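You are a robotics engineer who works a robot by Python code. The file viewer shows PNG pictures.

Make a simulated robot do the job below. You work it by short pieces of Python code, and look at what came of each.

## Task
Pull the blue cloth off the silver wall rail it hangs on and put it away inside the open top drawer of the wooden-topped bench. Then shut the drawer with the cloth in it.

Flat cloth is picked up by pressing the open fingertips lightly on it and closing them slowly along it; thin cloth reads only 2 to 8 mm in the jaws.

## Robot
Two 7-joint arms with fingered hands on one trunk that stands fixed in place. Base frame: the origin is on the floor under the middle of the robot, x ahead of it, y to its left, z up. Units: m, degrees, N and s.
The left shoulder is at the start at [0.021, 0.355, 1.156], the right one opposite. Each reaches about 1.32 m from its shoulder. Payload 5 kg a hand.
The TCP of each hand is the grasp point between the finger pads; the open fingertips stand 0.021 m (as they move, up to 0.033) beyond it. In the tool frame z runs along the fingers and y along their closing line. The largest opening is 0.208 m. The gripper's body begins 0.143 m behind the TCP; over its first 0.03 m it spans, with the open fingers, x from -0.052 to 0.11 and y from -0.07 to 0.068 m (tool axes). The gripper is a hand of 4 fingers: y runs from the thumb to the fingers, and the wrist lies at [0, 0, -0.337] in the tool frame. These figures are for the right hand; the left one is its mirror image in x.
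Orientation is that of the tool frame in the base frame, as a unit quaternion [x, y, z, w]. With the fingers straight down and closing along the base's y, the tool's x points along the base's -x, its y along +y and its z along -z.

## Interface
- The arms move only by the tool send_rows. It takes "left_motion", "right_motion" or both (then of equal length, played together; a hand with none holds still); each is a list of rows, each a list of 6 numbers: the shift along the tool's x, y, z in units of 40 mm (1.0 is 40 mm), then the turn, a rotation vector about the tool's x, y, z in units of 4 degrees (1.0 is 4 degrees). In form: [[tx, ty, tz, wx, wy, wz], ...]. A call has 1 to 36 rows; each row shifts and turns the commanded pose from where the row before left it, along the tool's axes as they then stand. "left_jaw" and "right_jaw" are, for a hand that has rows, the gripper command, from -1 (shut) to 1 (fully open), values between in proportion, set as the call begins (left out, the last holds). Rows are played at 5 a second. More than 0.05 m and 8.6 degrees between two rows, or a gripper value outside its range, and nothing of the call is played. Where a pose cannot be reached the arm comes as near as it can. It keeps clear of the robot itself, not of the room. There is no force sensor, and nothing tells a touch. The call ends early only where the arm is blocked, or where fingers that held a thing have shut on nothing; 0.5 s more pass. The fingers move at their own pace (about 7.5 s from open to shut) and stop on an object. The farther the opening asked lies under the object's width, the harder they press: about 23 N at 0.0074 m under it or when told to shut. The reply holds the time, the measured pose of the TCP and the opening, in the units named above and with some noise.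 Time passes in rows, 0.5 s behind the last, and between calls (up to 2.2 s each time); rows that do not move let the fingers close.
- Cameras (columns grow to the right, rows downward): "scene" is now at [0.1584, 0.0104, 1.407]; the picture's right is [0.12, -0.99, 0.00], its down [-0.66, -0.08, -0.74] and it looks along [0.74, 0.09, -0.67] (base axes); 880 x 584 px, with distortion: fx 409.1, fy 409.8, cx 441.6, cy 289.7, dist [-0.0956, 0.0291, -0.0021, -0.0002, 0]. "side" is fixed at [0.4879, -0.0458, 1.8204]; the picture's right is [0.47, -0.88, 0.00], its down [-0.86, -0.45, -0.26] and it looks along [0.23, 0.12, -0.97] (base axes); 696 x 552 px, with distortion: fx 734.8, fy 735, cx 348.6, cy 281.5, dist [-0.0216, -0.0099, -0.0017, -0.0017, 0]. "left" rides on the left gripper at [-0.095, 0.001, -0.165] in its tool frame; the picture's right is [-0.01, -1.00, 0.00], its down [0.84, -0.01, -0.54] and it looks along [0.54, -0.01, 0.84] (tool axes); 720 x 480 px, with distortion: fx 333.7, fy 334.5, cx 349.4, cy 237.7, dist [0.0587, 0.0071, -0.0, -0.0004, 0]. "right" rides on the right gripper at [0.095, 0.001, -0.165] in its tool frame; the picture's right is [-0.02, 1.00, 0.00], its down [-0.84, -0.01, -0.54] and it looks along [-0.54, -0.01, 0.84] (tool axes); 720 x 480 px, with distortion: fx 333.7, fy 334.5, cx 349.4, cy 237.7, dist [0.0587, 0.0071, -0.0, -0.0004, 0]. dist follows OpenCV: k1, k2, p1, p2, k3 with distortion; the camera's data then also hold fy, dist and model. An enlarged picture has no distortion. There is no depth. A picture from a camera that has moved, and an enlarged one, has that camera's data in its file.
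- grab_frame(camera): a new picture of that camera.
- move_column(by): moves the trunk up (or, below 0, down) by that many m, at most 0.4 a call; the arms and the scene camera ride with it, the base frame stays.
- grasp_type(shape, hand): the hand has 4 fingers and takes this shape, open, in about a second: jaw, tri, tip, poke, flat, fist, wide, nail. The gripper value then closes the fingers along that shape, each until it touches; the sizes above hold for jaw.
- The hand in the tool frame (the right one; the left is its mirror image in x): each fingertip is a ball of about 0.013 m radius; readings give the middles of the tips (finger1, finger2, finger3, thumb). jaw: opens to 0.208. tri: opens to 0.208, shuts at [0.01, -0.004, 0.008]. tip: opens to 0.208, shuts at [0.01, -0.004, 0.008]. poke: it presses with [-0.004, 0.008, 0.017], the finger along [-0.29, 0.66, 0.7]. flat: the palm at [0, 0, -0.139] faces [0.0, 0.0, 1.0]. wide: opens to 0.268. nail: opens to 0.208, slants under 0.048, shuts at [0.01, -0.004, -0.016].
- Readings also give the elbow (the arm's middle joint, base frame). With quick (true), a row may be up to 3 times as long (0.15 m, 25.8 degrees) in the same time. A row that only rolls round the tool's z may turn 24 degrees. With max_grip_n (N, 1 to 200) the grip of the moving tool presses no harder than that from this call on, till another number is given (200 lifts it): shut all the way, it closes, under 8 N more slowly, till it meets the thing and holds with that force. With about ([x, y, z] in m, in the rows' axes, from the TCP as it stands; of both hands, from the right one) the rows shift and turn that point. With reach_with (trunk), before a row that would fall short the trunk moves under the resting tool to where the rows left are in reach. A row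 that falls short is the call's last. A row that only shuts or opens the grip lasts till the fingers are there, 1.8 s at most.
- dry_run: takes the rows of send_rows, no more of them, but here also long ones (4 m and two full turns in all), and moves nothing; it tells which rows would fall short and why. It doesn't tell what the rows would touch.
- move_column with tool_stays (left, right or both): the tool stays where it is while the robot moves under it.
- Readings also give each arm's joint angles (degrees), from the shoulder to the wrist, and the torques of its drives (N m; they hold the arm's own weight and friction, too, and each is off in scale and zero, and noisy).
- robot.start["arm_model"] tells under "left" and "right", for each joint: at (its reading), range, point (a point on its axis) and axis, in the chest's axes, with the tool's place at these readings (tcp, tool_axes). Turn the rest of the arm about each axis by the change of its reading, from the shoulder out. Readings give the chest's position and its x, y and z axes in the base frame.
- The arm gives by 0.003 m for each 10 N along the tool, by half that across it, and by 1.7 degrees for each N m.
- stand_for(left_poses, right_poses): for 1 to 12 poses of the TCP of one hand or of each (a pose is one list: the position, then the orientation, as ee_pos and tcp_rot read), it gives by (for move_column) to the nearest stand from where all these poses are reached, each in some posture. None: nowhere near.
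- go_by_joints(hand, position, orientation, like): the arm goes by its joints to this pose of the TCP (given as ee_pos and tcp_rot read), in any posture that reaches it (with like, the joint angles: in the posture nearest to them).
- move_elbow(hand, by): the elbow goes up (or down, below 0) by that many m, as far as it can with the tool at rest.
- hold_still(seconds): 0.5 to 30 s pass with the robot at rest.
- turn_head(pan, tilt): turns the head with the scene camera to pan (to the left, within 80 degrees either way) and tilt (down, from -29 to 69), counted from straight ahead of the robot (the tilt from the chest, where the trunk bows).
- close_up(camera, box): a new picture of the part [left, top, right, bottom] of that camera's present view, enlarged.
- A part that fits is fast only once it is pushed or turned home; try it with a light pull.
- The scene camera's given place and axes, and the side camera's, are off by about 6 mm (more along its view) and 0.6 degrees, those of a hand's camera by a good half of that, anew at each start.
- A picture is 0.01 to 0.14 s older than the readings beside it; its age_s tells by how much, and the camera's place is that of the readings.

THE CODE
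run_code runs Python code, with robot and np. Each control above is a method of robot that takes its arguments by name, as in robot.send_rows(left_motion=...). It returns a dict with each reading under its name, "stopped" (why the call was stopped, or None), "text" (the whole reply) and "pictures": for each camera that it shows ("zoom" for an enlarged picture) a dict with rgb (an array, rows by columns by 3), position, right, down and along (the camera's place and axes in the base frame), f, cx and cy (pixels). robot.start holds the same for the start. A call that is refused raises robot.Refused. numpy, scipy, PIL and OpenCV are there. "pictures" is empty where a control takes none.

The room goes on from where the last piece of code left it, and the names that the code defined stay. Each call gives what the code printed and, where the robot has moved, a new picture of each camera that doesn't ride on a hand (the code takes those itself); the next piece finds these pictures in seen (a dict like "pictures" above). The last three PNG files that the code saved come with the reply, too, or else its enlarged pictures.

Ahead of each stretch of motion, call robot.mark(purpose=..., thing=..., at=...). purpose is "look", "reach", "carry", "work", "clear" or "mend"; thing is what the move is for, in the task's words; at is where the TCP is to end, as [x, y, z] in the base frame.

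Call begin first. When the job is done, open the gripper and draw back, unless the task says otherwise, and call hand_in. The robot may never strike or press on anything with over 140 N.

Request:
begin()

```text
The code runs in /workdir/runs/start0.
time: 0.0
left_ee_pos: [0.6075, 0.2952, 1.1333]
left_tcp_rot: [-0.014, 1.0, 0.0, 0.001]
left_opening: 0.2078
left_shape: jaw
left_fingertips: [[-0.0292, 0.1179, 0.0084], [0.0293, 0.1165, 0.0085], [0.0287, -0.1169, 0.008], [-0.0293, -0.1165, 0.0083]]
left_joint angles: [118.0, 43.7, -89.5, 103.0, -65.4, 104.2, -25.8]
left_joint torques: [53.26, -7.47, 32.82, -11.0, -0.47, 1.16, -0.11]
left_elbow: [0.3685, 0.6818, 1.3372]
right_ee_pos: [0.6483, -0.1866, 1.1357]
right_tcp_rot: [-0.014, 1.0, 0.001, -0.001]
right_opening: 0.2078
right_shape: jaw
right_fingertips: [[0.0292, 0.1163, 0.0097], [-0.0286, 0.1161, 0.009], [-0.029, -0.1154, 0.0094], [0.0297, -0.1164, 0.0078]]
right_joint angles: [117.3, 31.3, -90.6, 94.1, -65.6, 101.5, 153.6]
right_joint torques: [56.08, 0.97, 22.33, -2.19, -0.45, 0.76, -0.53]
right_elbow: [0.4253, -0.5877, 1.362]
trunk travel left (down, up): [-0.534, 0.087]
chest position: [-0.0005, 0.0003, 1.1564]
chest axes: [[1.0, 0.0, -0.0023], [0.0, 1.0, 0.0], [0.0023, 0.0, 1.0]]
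head pan, tilt: [6.8, 42.0]
at 0 s; pictures: scene, side
```

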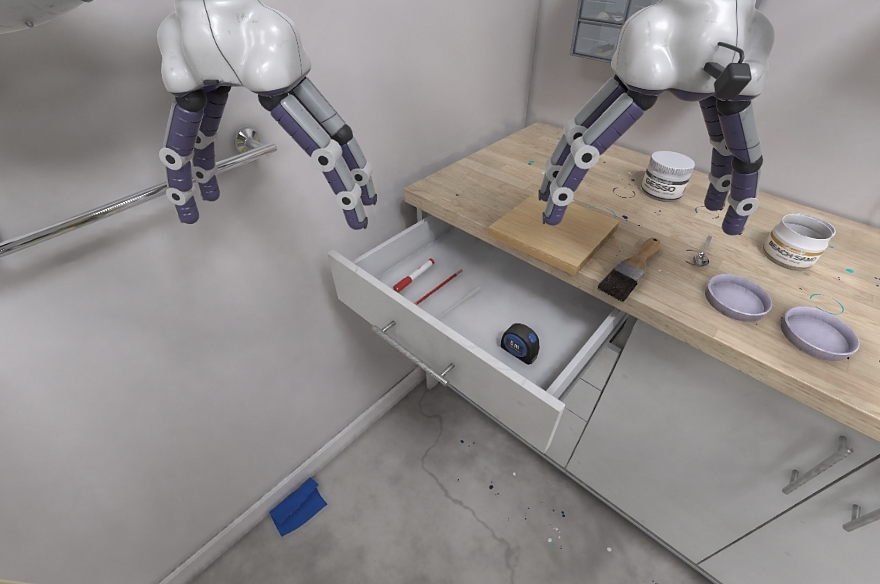

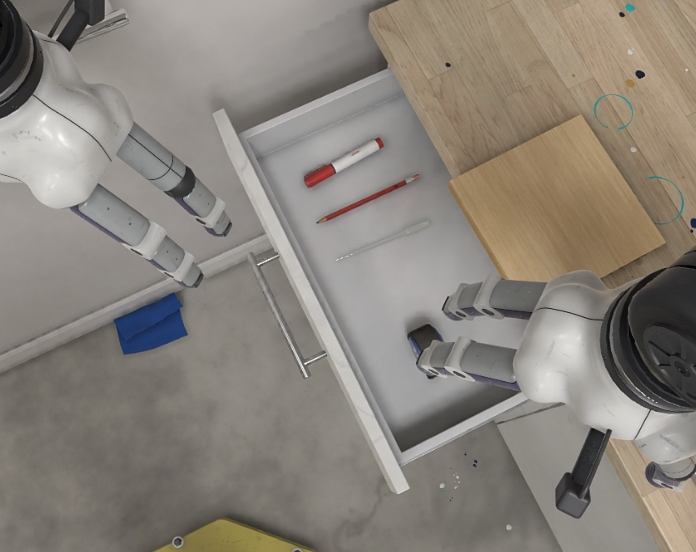

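```python
from PIL import Image
import json
print(robot.start.keys())
print(json.dumps(robot.start["arm_model"], default=lambda o:o.tolist()))
def save(p,name): Image.fromarray(np.asarray(p['rgb']).astype('uint8')).save(name)
r=robot.close_up(camera="side",box=[90,260,220,380]); save(r['pictures']['zoom'],'a.png')
print({k:v for k,v in r['pictures']['zoom'].items() if k!='rgb'})
r=robot.grab_frame(camera="left"); save(r['pictures']['left'],'b.png')
print({k:v for k,v in r['pictures']['left'].items() if k!='rgb'})
L0=r['pictures']['left']
r=robot.grab_frame(camera="right"); save(r['pictures']['right'],'c.png')
R0=r['pictures']['right']
print(r['text'])
```

```text
dict_keys(['stopped', 'text', 'time', 'left_ee_pos', 'left_tcp_rot', 'left_opening', 'left_shape', 'left_fingertips', 'left_joint angles', 'left_joint torques', 'left_elbow', 'right_ee_pos', 'right_tcp_rot', 'right_opening', 'right_shape', 'right_fingertips', 'right_joint angles', 'right_joint torques', 'right_elbow', 'trunk travel left (down, up)', 'chest position', 'chest axes', 'head pan, tilt', 'pictures', 'arm_model'])
{"left": {"at": [117.95, 43.72, -89.45, 103.03, -65.4, 104.23, -25.8], "range": [[-66.0, 170.0], [-23.0, 147.0], [-147.0, 147.0], [2.0, 144.0], [-164.0, 164.0], [-115.0, 115.0], [-172.0, 172.0]], "point": [[0.02, 0.2686, 0.0], [0.02, 0.3553, 0.0], [0.1176, 0.461, 0.0518], [0.3679, 0.6806, 0.185], [0.4633, 0.5702, 0.2373], [0.6061, 0.2951, 0.3164], [0.6063, 0.2951, 0.2614]], "axis": [[0.0, -1.0, 0.0], [-0.4687, 0.0, 0.8833], [-0.6384, -0.6911, -0.3388], [0.4745, -0.0069, -0.8802], [-0.4464, 0.8599, -0.2474], [0.8873, 0.4612, 0.0019], [-0.0024, 0.0006, 1.0]], "slides": [false, false, false, false, false, false, false], "tcp": [0.6069, 0.2949, -0.0207], "tool_axes": [[-0.9996, -0.029, -0.0024],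 [-0.029, 0.9996, -0.0006], [0.0024, -0.0006, -1.0]]}, "right": {"at": [117.26, 31.27, -90.59, 94.06, -65.6, 101.47, 153.6], "range": [[-66.0, 170.0], [-23.0, 147.0], [-147.0, 147.0], [2.0, 144.0], [-164.0, 164.0], [-115.0, 115.0], [-172.0, 172.0]], "point": [[0.02, -0.2686, 0.0], [0.02, -0.3553, 0.0], [0.1362, -0.4347, 0.0598], [0.4246, -0.5881, 0.208], [0.5159, -0.4712, 0.2532], [0.6474, -0.1868, 0.3173], [0.6476, -0.1868, 0.2623]], "axis": [[0.0, -1.0, 0.0], [0.458, 0.0, -0.889], [0.7598, -0.5191, 0.3914], [-0.4532, 0.0088, 0.8914], [0.4113, 0.8892, 0.2003], [-0.9074, 0.4202, -0.0021], [0.0026, 0.0005, -1.0]], "slides": [false, false, false, false, false, false, false], "tcp": [0.6483, -0.1867, -0.0199], "tool_axes": [[-0.9996, -0.0271, -0.0026], [-0.0271, 0.9996, 0.0004], [0.0026, 0.0005, -1.0]]}}
{'position': array([ 0.4879, -0.0458,  1.8204]), 'right': array([ 0.4662, -0.8847,  0.    ]), 'down': array([-0.8554, -0.4508, -0.255 ]), 'along': array([ 0.2256,  0.1189, -0.9669]), 'f': 3352.1, 'cx': 1231.9, 'cy': 97.8, 'age_s': 0.12}
{'position': array([0.7009, 0.2978, 1.2985]), 'right': array([ 0.0436, -0.999 ,  0.001 ]), 'down': array([-0.8422, -0.0362,  0.5378]), 'along': array([-0.5373, -0.0243, -0.843 ]), 'f': 333.7, 'cx': 349.4, 'cy': 237.7, 'fy': 334.5, 'dist': array([ 0.0587,  0.0071, -0.    , -0.0004,  0.    ]), 'model': 'radial', 'age_s': 0.109}
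taken
at 0 s; pictures: a.png, b.png, c.png
```

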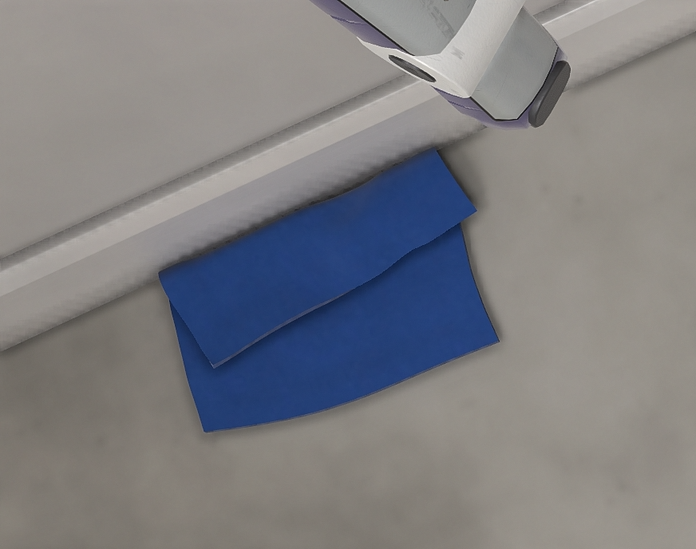

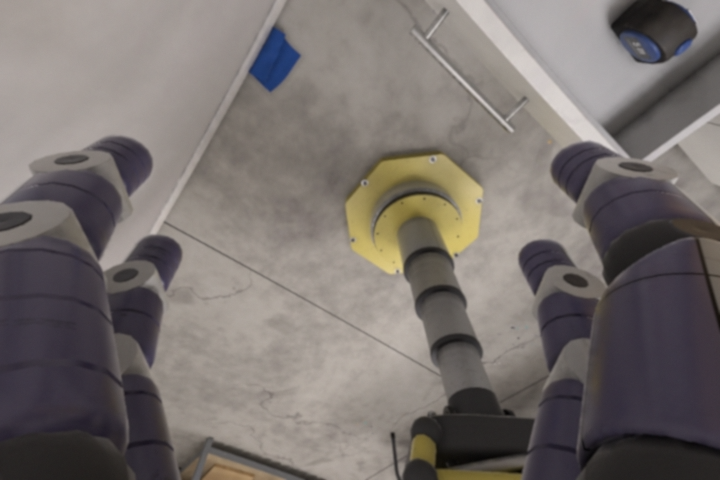

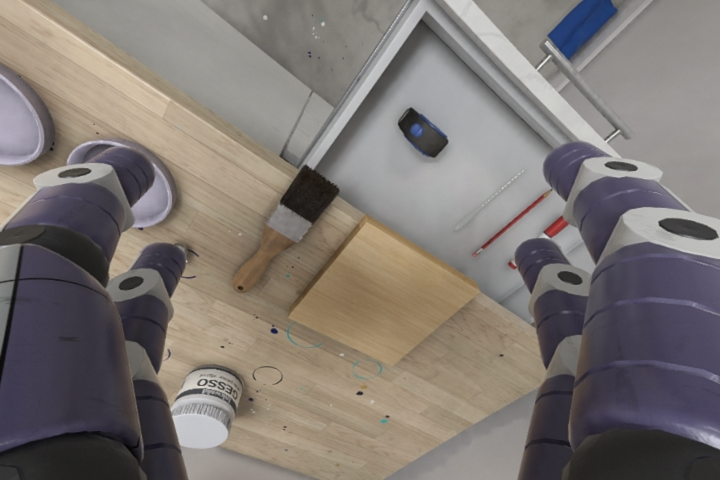

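```python
S0=robot.start['pictures']['scene']; D0=robot.start['pictures']['side']
robot.mark(purpose="look",thing="blue cloth and silver wall rail",at=robot.start['left_ee_pos'])
r=robot.turn_head(pan=48,tilt=45)
print(r['text'])
```

```text
time: 1.5
left_ee_pos: [0.6075, 0.2952, 1.1333]
left_tcp_rot: [-0.014, 1.0, 0.0, 0.001]
left_opening: 0.2078
left_shape: jaw
left_fingertips: [[-0.0292, 0.1179, 0.0084], [0.0293, 0.1165, 0.0085], [0.0287, -0.1169, 0.008], [-0.0293, -0.1165, 0.0083]]
left_joint angles: [118.0, 43.7, -89.5, 103.0, -65.4, 104.2, -25.8]
left_joint torques: [52.96, -7.24, 32.45, -9.86, -0.35, 1.04, -0.23]
left_elbow: [0.3685, 0.6818, 1.3372]
right_ee_pos: [0.6484, -0.1866, 1.1356]
right_tcp_rot: [-0.014, 1.0, 0.001, -0.001]
right_opening: 0.2078
right_shape: jaw
right_fingertips: [[0.0292, 0.1163, 0.0097], [-0.0286, 0.1161, 0.009], [-0.029, -0.1154, 0.0094], [0.0297, -0.1164, 0.0078]]
right_joint angles: [117.3, 31.3, -90.6, 94.1, -65.6, 101.5, 153.6]
right_joint torques: [56.57, 1.2, 23.68, -1.21, -0.44, 0.61, -0.76]
right_elbow: [0.4253, -0.5877, 1.362]
trunk travel left (down, up): [-0.534, 0.087]
chest position: [-0.0004, 0.0003, 1.1564]
chest axes: [[1.0, 0.0, -0.0023], [0.0, 1.0, 0.0], [0.0023, 0.0, 1.0]]
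head pan, tilt: [48.0, 45.0]
at 1 s; pictures: scene, side
```

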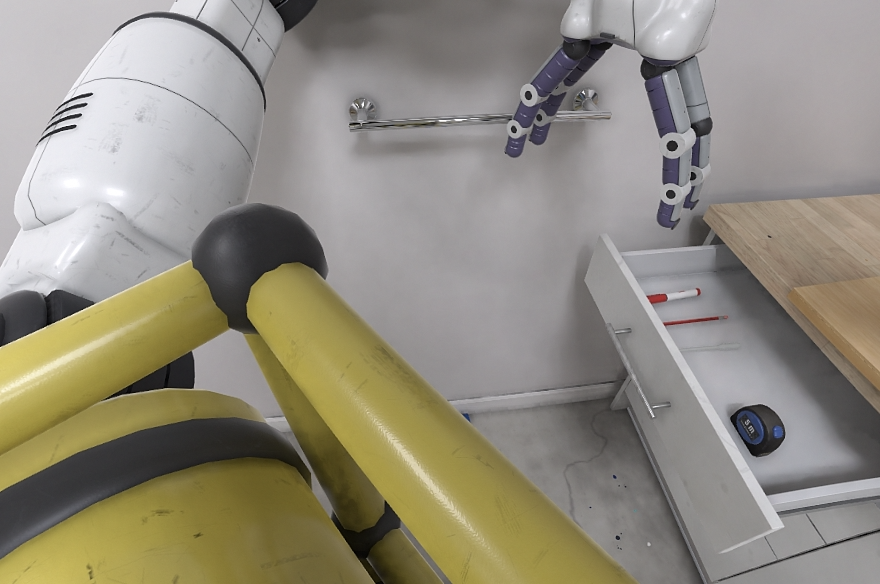

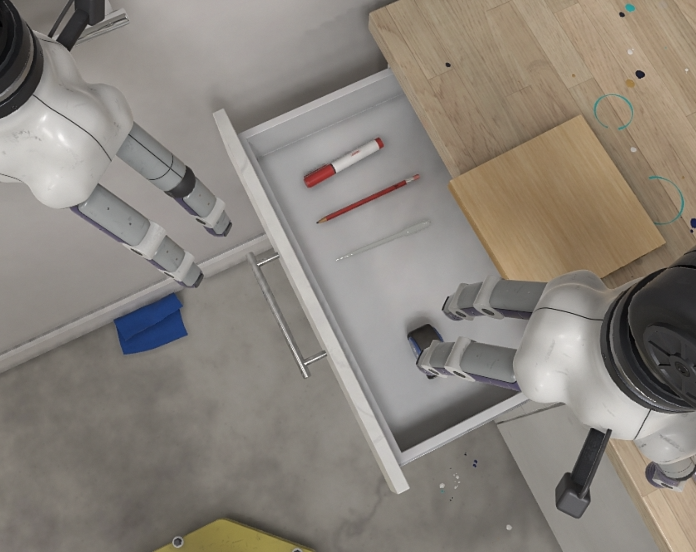

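```python
import cv2
from scipy.spatial.transform import Rotation as Rot, Slerp
np.set_printoptions(precision=4,suppress=True)
S1=seen['scene']
def ray(p,uv):
    K=np.array([[p['f'],0,p['cx']],[0,p.get('fy',p['f']),p['cy']],[0,0,1.]])
    d=np.array(p.get('dist',np.zeros(5)),float)
    n=cv2.undistortPointsIter(np.array([[uv]],float),K,d,None,None,(cv2.TERM_CRITERIA_COUNT|cv2.TERM_CRITERIA_EPS,100,1e-9))[0,0]
    v=n[0]*np.array(p['right'])+n[1]*np.array(p['down'])+np.array(p['along'])
    return np.array(p['position'],float),v/np.linalg.norm(v)
def onz(p,uv,z):
    o,v=ray(p,uv); return o+v*(z-o[2])/v[2]
def tri(*obs):
    A=np.zeros((3,3));b=np.zeros(3);rs=[]
    for p,uv in obs:
        o,v=ray(p,uv);M=np.eye(3)-np.outer(v,v);A+=M;b+=M@o;rs.append((o,M))
    x=np.linalg.solve(A,b)
    return x,[round(float(np.linalg.norm(M@(x-o))),4) for o,M in rs]
def proj(p,X):
    X=np.atleast_2d(X).astype(float)-np.array(p['position'])
    c=np.stack([X@np.array(p['right']),X@np.array(p['down']),X@np.array(p['along'])],1)
    K=np.array([[p['f'],0,p['cx']],[0,p.get('fy',p['f']),p['cy']],[0,0,1.]])
    return cv2.projectPoints(c,np.zeros(3),np.zeros(3),K,np.array(p.get('dist',np.zeros(5)),float))[0][:,0]
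for n,p in [('S0',S0),('S1',S1),('D0',D0),('R0',R0)]: print(n,{k:v for k,v in p.items() if k!='rgb'})
def crop(p,box,s,name):
    im=Image.fromarray(np.asarray(p['rgb']).astype('uint8')).crop(box); im=im.resize((im.width*s,im.height*s),Image.LANCZOS); im.save(name)
crop(S0,(240,440,360,560),7,'a.png')
crop(L0,(220,0,340,120),7,'b.png')
Z0=robot.close_up(camera="side",box=[90,260,220,380])['pictures']['zoom']
for uv in [(160,272),(436,149),(477,210),(499,341),(205,432),(215,367)]:
    print(uv,onz(Z0,uv,0.0))
for uv in [(270,512),(281,535),(327,504),(311,478)]:
    print(uv,onz(S0,uv,0))
```

```text
S0 {'position': array([0.1584, 0.0104, 1.407 ]), 'right': array([ 0.1182, -0.993 ,  0.    ]), 'down': array([-0.6639, -0.0791, -0.7436]), 'along': array([ 0.7384,  0.0879, -0.6686]), 'f': 409.1, 'cx': 441.6, 'cy': 289.7, 'fy': 409.8, 'dist': array([-0.0956,  0.0291, -0.0021, -0.0002,  0.    ]), 'model': 'radial', 'age_s': 0.107}
S1 {'position': array([0.1283, 0.0634, 1.4023]), 'right': array([ 0.7429, -0.6694,  0.    ]), 'down': array([-0.4733, -0.5253, -0.7072]), 'along': array([ 0.4734,  0.5253, -0.7071]), 'f': 409.1, 'cx': 441.6, 'cy': 289.7, 'fy': 409.8, 'dist': array([-0.0956,  0.0291, -0.0021, -0.0002,  0.    ]), 'model': 'radial', 'age_s': 0.12}
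D0 {'position': array([ 0.4879, -0.0458,  1.8204]), 'right': array([ 0.4662, -0.8847,  0.    ]), 'down': array([-0.8554, -0.4508, -0.255 ]), 'along': array([ 0.2256,  0.1189, -0.9669]), 'f': 734.8, 'cx': 348.6, 'cy': 281.5, 'fy': 735.0, 'dist': array([-0.0216, -0.0099, -0.0017, -0.0017,  0.    ]), 'model': 'radial', 'age_s': 0.12}
R0 {'position': array([ 0.553 , -0.1879,  1.3008]), 'right': array([-0.0132,  0.9999,  0.0005]), 'down': array([0.8418, 0.0109, 0.5397]), 'along': array([ 0.5396,  0.0075, -0.8419]), 'f': 333.7, 'cx': 349.4, 'cy': 237.7, 'fy': 334.5, 'dist': array([ 0.0587,  0.0071, -0.    , -0.0004,  0.    ]), 'model': 'radial', 'age_s': 0.13}
(160, 272) [0.5475 0.6569 0.    ]
(436, 149) [0.6789 0.5581 0.    ]
(477, 210) [0.6596 0.5198 0.    ]
(499, 341) [0.6017 0.4708 0.    ]
(205, 432) [0.4833 0.5871 0.    ]
(215, 367) [0.5164 0.6015 0.    ]
(270, 512) [0.5571 0.6272 0.    ]
(281, 535) [0.4948 0.5639 0.    ]
(327, 504) [0.6101 0.4474 0.    ]
(311, 478) [0.6878 0.53   0.    ]
at 1 s; pictures: a.png, b.png
```

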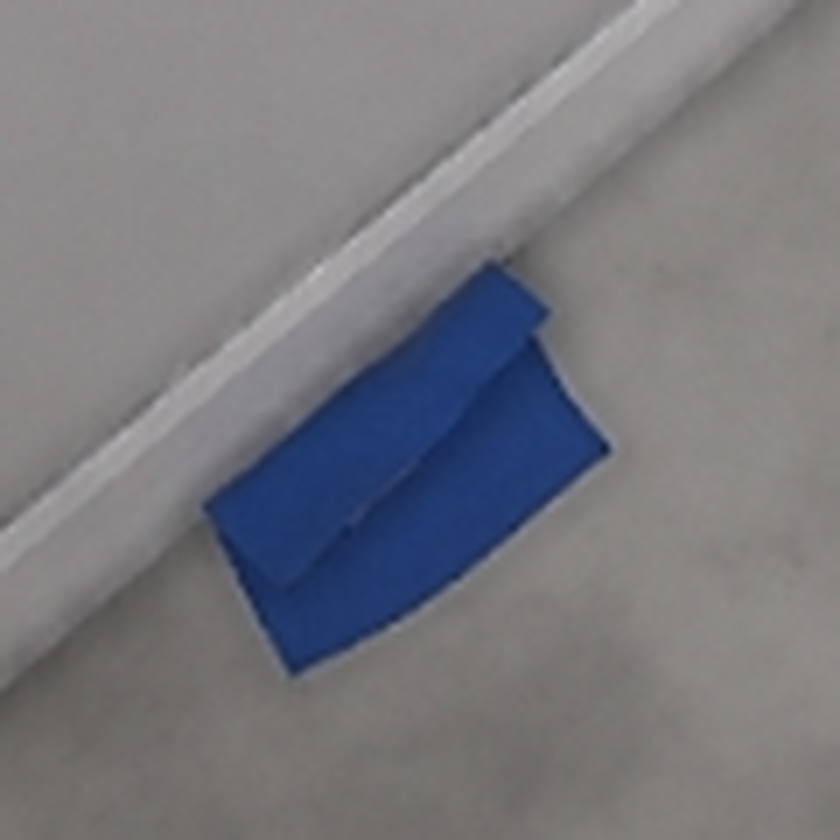

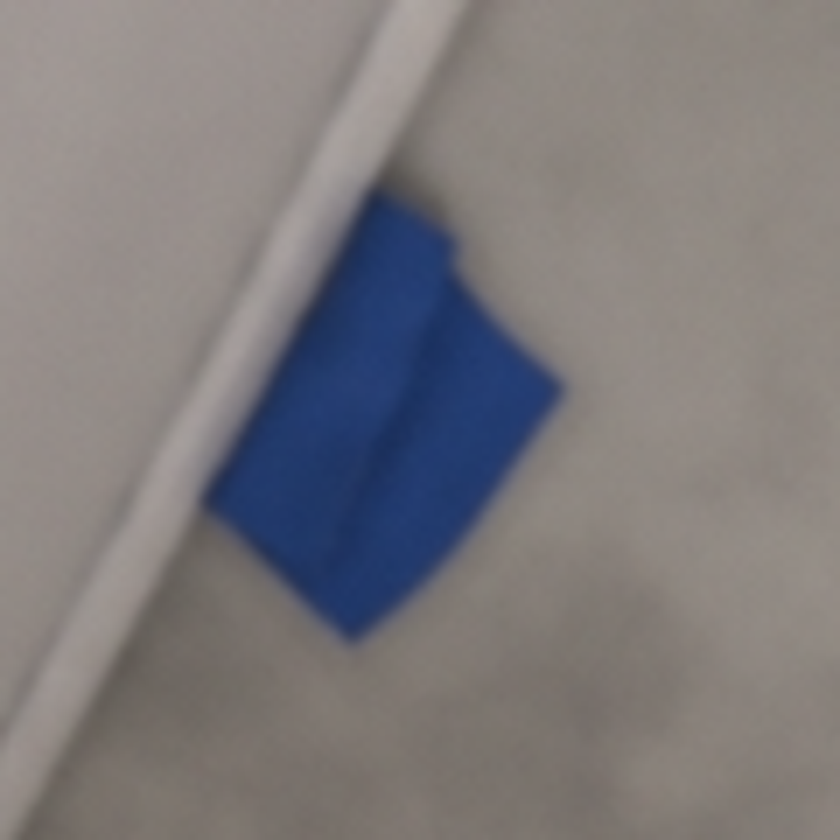

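```python
s=lambda u,v:(240+u/7-0.5,440+v/7-0.5)
l=lambda u,v:(220+u/7-0.5,v/7-0.5)
C={'nearL':[(Z0,(205,432)),(S0,s(293,678)),(L0,l(353,646))],
   'nearR':[(Z0,(499,341)),(S0,s(612,450)),(L0,l(568,388))],
   'farL':[(Z0,(160,272)),(S0,s(204,507)),(L0,l(203,500))],
   'farR':[(Z0,(436,149)),(S0,s(493,261)),(L0,l(378,187))],
   'flapR':[(Z0,(477,210)),(S0,s(551,313)),(L0,l(460,243))],
   'flapL':[(Z0,(215,367)),(S0,s(283,592)),(L0,l(322,578))]}
for k,o in C.items():
    print(k,tri(*o),[onz(p,uv,0.0)[:2] for p,uv in o])
# skirting base
for uv in [(0,350),(530,115),(696,35)]: print('side skirt base',onz(Z0,uv,0))
for uv in [s(0,690),s(800,5)]: print('scene skirt base',onz(S0,uv,0))
for uv in [l(30,835),l(470,5),(165,222)]: print('left skirt base',onz(L0,uv,0))
# rail
print('rail R end',tri((S0,(276,148)),(S1,(611,115)),(D0,(128,17))))
crop(S0,(310,200,650,480),3,'a.png')
crop(D0,(190,40,560,510),2,'b.png')
crop(S1,(560,190,880,584),3,'c.png')
```

```text
nearL (array([0.4835, 0.5635, 0.03  ]), [0.0124, 0.0132, 0.0016]) [array([0.4833, 0.5871]), array([0.4911, 0.5612]), array([0.4768, 0.5705])]
nearR (array([0.5996, 0.4505, 0.033 ]), [0.0105, 0.0124, 0.0024]) [array([0.6017, 0.4708]), array([0.6108, 0.4479]), array([0.5954, 0.4565])]
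farL (array([0.5452, 0.6273, 0.0411]), [0.0129, 0.0125, 0.0019]) [array([0.5475, 0.6569]), array([0.5566, 0.6318]), array([0.5382, 0.6375])]
farR (array([0.6728, 0.5299, 0.0494]), [0.0113, 0.0124, 0.0022]) [array([0.6789, 0.5581]), array([0.6914, 0.5352]), array([0.6696, 0.5401])]
flapR (array([0.6543, 0.4955, 0.0436]), [0.0103, 0.012, 0.0027]) [array([0.6596, 0.5198]), array([0.6703, 0.4979]), array([0.6505, 0.5041])]
flapL (array([0.515 , 0.5741, 0.0432]), [0.0114, 0.0108, 0.0016]) [array([0.5164, 0.6015]), array([0.5259, 0.5799]), array([0.507, 0.583])]
side skirt base [0.4693 0.7113 0.    ]
side skirt base [ 0.7203  0.5217 -0.    ]
side skirt base [0.8041 0.4628 0.    ]
scene skirt base [0.4654 0.6925 0.    ]
scene skirt base [ 0.8475  0.4195 -0.    ]
left skirt base [0.3752 0.7489 0.    ]
left skirt base [0.7376 0.4931 0.    ]
left skirt base [-0.0799  1.0743  0.    ]
rail R end (array([0.7983, 0.3797, 1.1318]), [0.0068, 0.0039, 0.0048])
at 1 s; pictures: a.png, b.png, c.png
```

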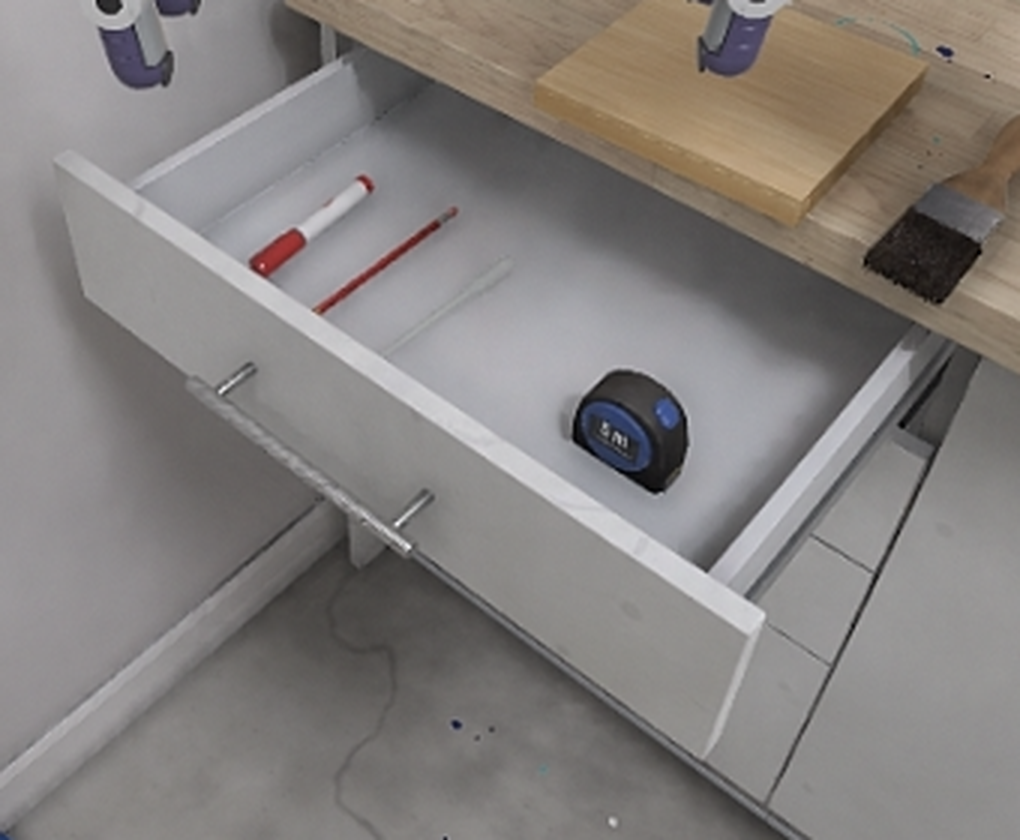

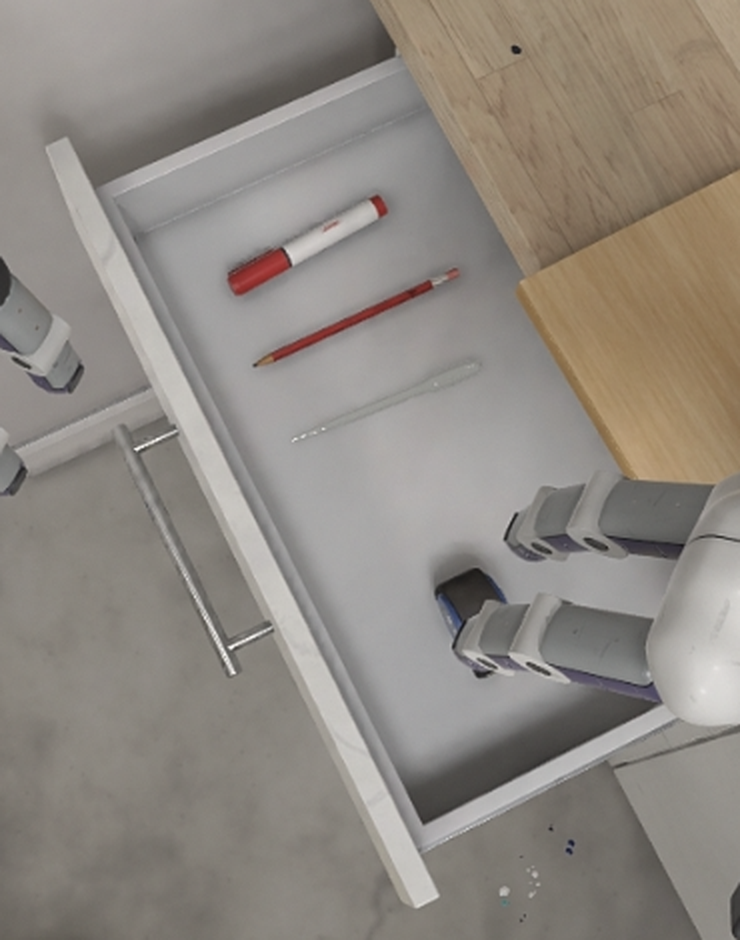

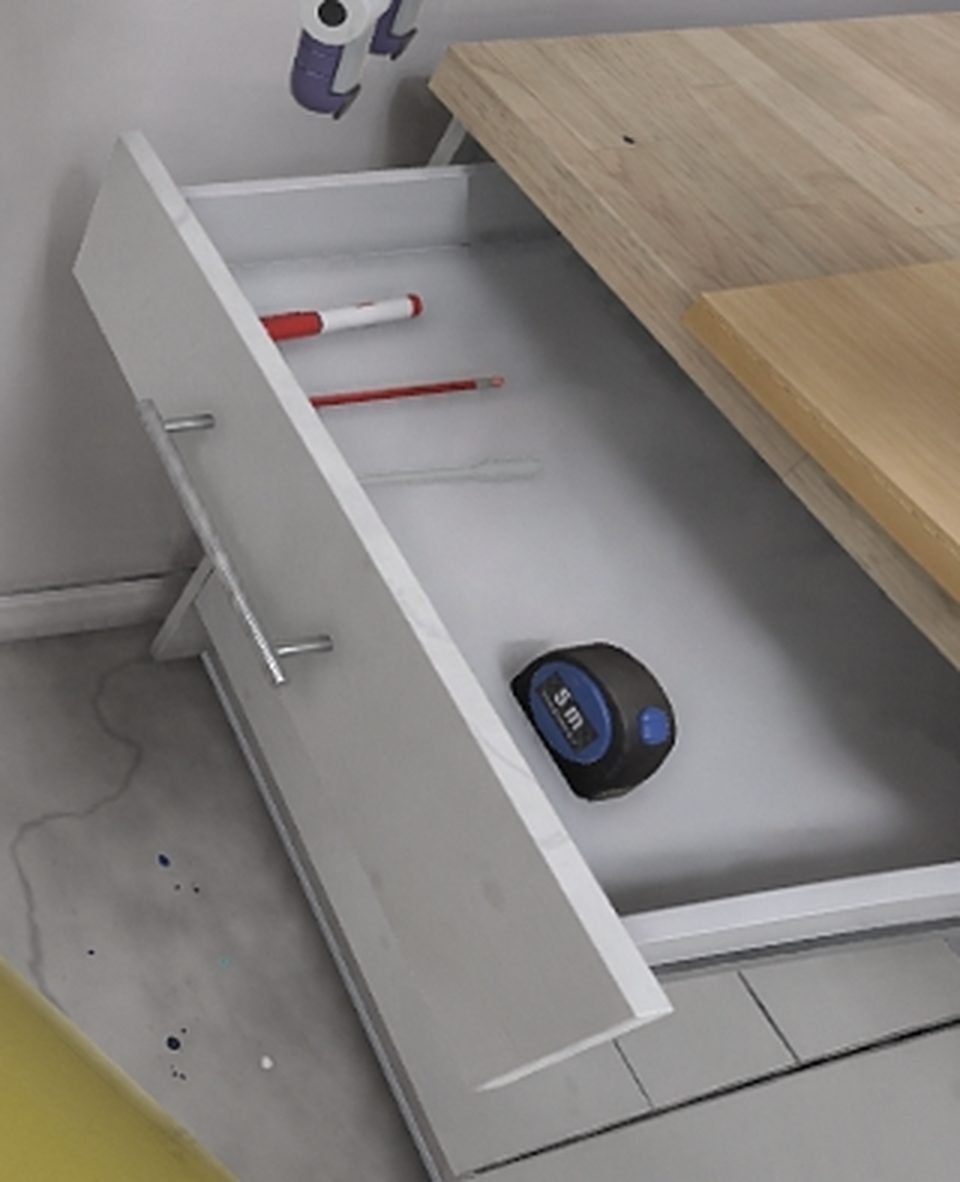

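```python
from scipy.optimize import least_squares
a=lambda u,v:('S0',(310+u/3-0.5,200+v/3-0.5))
b=lambda u,v:('D0',(190+u/2-0.5,40+v/2-0.5))
c=lambda u,v:('S1',(560+u/3-0.5,190+v/3-0.5))
PIC={'S0':(S0,'scene'),'S1':(S1,'scene'),'D0':(D0,'side'),'Z0':(Z0,'side'),'L0':(L0,'left'),'R0':(R0,'right')}
OBS={
'FLo':[a(54,161),b(47,147),c(121,136)],
'FLi':[a(70,150),b(66,137),c(138,131)],
'FRo':[a(750,633),b(417,908),c(637,1017)],
'FRi':[a(765,614),b(439,897),c(673,1009)],
'hL':[a(190,381),b(120,427),c(145,402),('L0',(413,31)),('R0',(630,137))],
'hR':[a(412,551),b(234,674),c(281,682),('L0',(512,130)),('R0',(545,43))],
'marker':[a(368,183),b(384,204),c(420,305)],
'pencil':[a(457,210),b(459,272),c(504,382),('R0',(474,254))],
'pip':[a(511,262),b(481,365),c(541,466),('R0',(455,229))],
'f_blue':[a(456,724),b(571,846),c(163,860),('R0',(266,17))],
'f_white':[a(612,821),b(504,891),c(266,1062),('R0',(311,54))],
'spot':[('S0',(503,167)),b(516,49),c(629,139),('R0',(501,355))],
'board':[a(536,83),b(521,282),c(703,294),('R0',(479,289))],
'f_nearL':[('Z0',(205,432)),('S0',s(293,678)),('L0',l(353,646))],
'f_nearR':[('Z0',(499,341)),('S0',s(612,450)),('L0',l(568,388)),('R0',(618,11))],
'farL':[('Z0',(160,272)),('S0',s(204,507)),('L0',l(203,500))],
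'farR':[('Z0',(436,149)),('S0',s(493,261)),('L0',l(378,187))],
'flapR':[('Z0',(477,210)),('S0',s(551,313)),('L0',l(460,243))],
'flapL':[('Z0',(215,367)),('S0',s(283,592)),('L0',l(322,578))],
'rail':[('S0',(276,148)),('S1',(611,115)),('D0',(128,17))],
}
OBS['f_nearR']=OBS['f_nearR'][:3]
cams=['scene','side','left','right']
def corr(p,e):
    M=np.stack([p['right'],p['down'],p['along']],1); M2=M@Rot.from_rotvec(e[3:]).as_matrix()
    q=dict(p); q['position']=np.array(p['position'])+M@e[:3]; q['right'],q['down'],q['along']=M2.T; return q
def bundle():
    names=list(OBS)
    X0=np.array([tri(*[(PIC[k][0],uv) for k,uv in OBS[n]])[0] for n in names])
    def res(x):
        E={cn:x[6*i:6*i+6] for i,cn in enumerate(cams)}; X=x[24:].reshape(-1,3); out=[]
        for cn in cams:
            sg=np.array([.005,.005,.008]+[np.radians(.5)]*3)*(1 if cn in('scene','side') else .55); out+=list(E[cn]/sg)
        P={k:corr(p,E[cn]) for k,(p,cn) in PIC.items()}
        for n,Xi in zip(names,X):
            for k,uv in OBS[n]:
                out+=list((proj(P[k],Xi)[0]-uv)/(0.8*max(1,P[k]['f']/1200)))
            if n.startswith('f_'): out.append((Xi[2]-(0.003 if 'near' in n else 0))/0.002)
        return np.array(out)
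    so=least_squares(res,np.r_[np.zeros(24),X0.ravel()],loss='soft_l1',x_scale=0.01)
    E={cn:so.x[6*i:6*i+6] for i,cn in enumerate(cams)}
    X=dict(zip(names,so.x[24:].reshape(-1,3)))
    print('cost',so.cost,len(so.fun))
    for cn in cams: print(cn,E[cn][:3],np.degrees(E[cn][3:]))
    return E,X
E,X=bundle()
for n in X: print(n,X[n],[np.round(proj(corr(PIC[k][0],E[PIC[k][1]]),X[n])[0]-uv,1).tolist() for k,uv in OBS[n]])
```

```text
cost 837.9578201811145 168
scene [-0.0139 -0.0235 -0.0103] [-1.438  -0.0696  0.3617]
side [0.003  0.0004 0.0009] [-0.1101 -0.3634 -0.9636]
left [-0.0013  0.0019 -0.0013] [-0.2254 -0.4983 -0.3148]
right [-0.0041 -0.0307  0.0055] [-2.9971  2.4384  0.6668]
FLo [0.825  0.3546 0.8843] [[-0.4, 0.4], [0.1, 0.0], [0.3, -0.2]]
FLi [0.8376 0.3468 0.8855] [[-0.6, 0.3], [-0.1, -0.1], [1.1, 0.2]]
FRo [ 0.4964 -0.1121  0.883 ] [[0.2, 0.5], [0.1, 0.1], [0.1, -0.5]]
FRi [ 0.5085 -0.1208  0.8845] [[0.5, -0.3], [0.1, 0.2], [-0.4, -0.1]]
hL [0.6891 0.226  0.8159] [[1.1, 0.1], [-0.7, -1.9], [0.9, 0.2], [-0.1, 0.0], [-0.1, -0.8]]
hR [0.5768 0.067  0.81  ] [[-0.1, -0.1], [0.5, -2.4], [-0.3, 0.6], [0.2, 0.1], [0.2, -0.4]]
marker [0.9411 0.1431 0.7913] [[-0.5, -0.8], [1.0, 0.6], [-1.1, -0.2]]
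pencil [0.9183 0.0687 0.7911] [[-0.9, -1.7], [0.0, 0.7], [-0.3, -1.5], [-3.2, -0.3]]
pip [0.8607 0.021  0.7918] [[-0.2, -1.6], [-0.2, 0.4], [-0.3, -0.9], [-2.9, -0.4]]
f_blue [ 0.5961 -0.1536 -0.    ] [[52.6, 83.1], [-65.6, -7.6], [2.1, 110.8], [77.9, 0.7]]
f_white [ 0.6972 -0.1904  0.0008] [[11.5, 20.5], [0.5, -60.0], [-3.4, 26.3], [21.4, 0.9]]
spot [1.0197 0.0928 0.938 ] [[-47.1, 24.9], [0.1, 0.1], [1.1, -1.5], [-0.1, -0.2]]
board [0.8653 0.013  0.9504] [[-0.1, -0.2], [0.2, 0.3], [-0.6, 1.8], [0.2, 6.0]]
f_nearL [0.4685 0.5846 0.0025] [[-0.6, 0.0], [0.2, -0.7], [0.3, 0.4]]
f_nearR [0.5886 0.4701 0.0026] [[-0.2, 0.5], [-0.3, -0.9], [0.3, 0.1]]
farL [0.5313 0.6529 0.0075] [[0.4, 0.2], [-0.0, -0.1], [-0.4, 0.1]]
farR [0.6631 0.5539 0.0147] [[1.1, 0.7], [-0.7, -0.3], [-0.4, 0.1]]
flapR [0.6449 0.5182 0.0075] [[0.2, 1.0], [-0.4, -0.3], [-0.1, -0.3]]
flapL [0.5011 0.5978 0.0072] [[-0.8, 0.3], [1.0, -0.1], [-0.2, -0.1]]
rail [0.7846 0.3816 1.1417] [[-0.3, -0.1], [2.1, 1.9], [-0.5, -0.2]]
at 1 s; pictures: none, as the robot has not moved
```

```python
del OBS['f_blue'],OBS['f_white']; OBS['spot']=OBS['spot'][1:]
E,X=bundle()
for n in X: print(n,X[n],[np.round(proj(corr(PIC[k][0],E[PIC[k][1]]),X[n])[0]-uv,1).tolist() for k,uv in OBS[n]])
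def tips(r,h):
    R=Rot.from_quat(r[h+'_tcp_rot']); return np.array(r[h+'_ee_pos'])+R.apply(np.array(r[h+'_fingertips']))
def draw(p,pts,name,sc=2):
    im=cv2.resize(np.asarray(p['rgb']).astype('uint8'),None,fx=sc,fy=sc,interpolation=cv2.INTER_CUBIC)
    for uv in proj(p,np.array(pts)):
        if np.all(np.abs(uv)<5000): cv2.circle(im,(int((uv[0]+.5)*sc),int((uv[1]+.5)*sc)),3,(255,0,0),-1)
    Image.fromarray(im).save(name)
T=np.vstack([tips(robot.start,'left'),tips(robot.start,'right')])
draw(corr(S0,E['scene']),T,'a.png');draw(corr(D0,E['side']),T,'b.png');draw(corr(L0,E['left']),list(T[:4])+[[0,0,0]],'c.png')
```

```text
cost 12.040128707516901 148
scene [-0.0064  0.0008 -0.0029] [-0.4441 -0.1076  0.6219]
side [0.0043 0.0037 0.003 ] [-0.1231 -0.0352 -0.1025]
left [-0.0021 -0.0005 -0.0004] [-0.015  -0.3262  0.1434]
right [ 0.0001 -0.0007 -0.0034] [ 0.1107  0.0823 -0.1986]
FLo [0.8353 0.351  0.867 ] [[0.0, 0.1], [0.2, 0.1], [-0.2, -0.4]]
FLi [0.8481 0.3432 0.8679] [[-0.2, 0.2], [-0.1, -0.1], [0.5, 0.1]]
FRo [ 0.4943 -0.1171  0.8667] [[-0.5, 0.5], [0.2, 0.1], [0.3, -0.2]]
FRi [ 0.5066 -0.126   0.8679] [[-0.2, -0.3], [0.1, 0.1], [-0.1, 0.2]]
hL [0.6926 0.221  0.7994] [[0.8, 0.3], [-0.7, -0.0], [0.2, 0.3], [0.2, -0.7], [0.4, -0.3]]
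hR [0.5756 0.061  0.7987] [[-0.4, -0.6], [0.5, -0.2], [0.1, 0.3], [-0.6, 0.7], [-0.2, 0.0]]
marker [0.949  0.1357 0.7748] [[0.0, -0.2], [0.2, 0.2], [-0.4, -0.2]]
pencil [0.9274 0.0604 0.7687] [[-0.2, 0.2], [-0.2, 0.5], [-0.1, -0.3], [-0.4, 0.9]]
pip [0.8682 0.0128 0.77  ] [[0.2, -0.1], [-0.3, -0.2], [0.1, -0.0], [-0.2, -0.2]]
spot [1.0338 0.0838 0.9142] [[0.1, -0.3], [0.3, -0.2], [0.2, -0.8]]
board [0.8714 0.0046 0.9337] [[0.1, -0.1], [-0.0, 0.0], [-0.1, 0.5], [0.1, 0.3]]
f_nearL [0.4783 0.5776 0.003 ] [[0.3, -0.2], [-0.2, 0.1], [0.1, 0.1]]
f_nearR [0.5964 0.4623 0.003 ] [[-0.2, -0.5], [-0.0, 0.2], [0.3, 0.1]]
farL [0.5415 0.6424 0.015 ] [[0.4, 0.3], [-0.1, -0.1], [-0.3, 0.1]]
farR [0.6712 0.5432 0.0206] [[0.3, -0.1], [-0.2, 0.0], [-0.0, 0.1]]
flapR [0.6527 0.5079 0.0137] [[-0.5, -0.1], [0.1, 0.1], [0.3, -0.2]]
flapL [0.5107 0.588  0.0153] [[-0.6, 0.0], [0.8, -0.0], [-0.2, -0.0]]
rail [0.7953 0.38   1.1267] [[0.1, -1.2], [-0.6, 0.4], [0.1, 0.1]]
at 1 s; pictures: a.png, b.png, c.png
```

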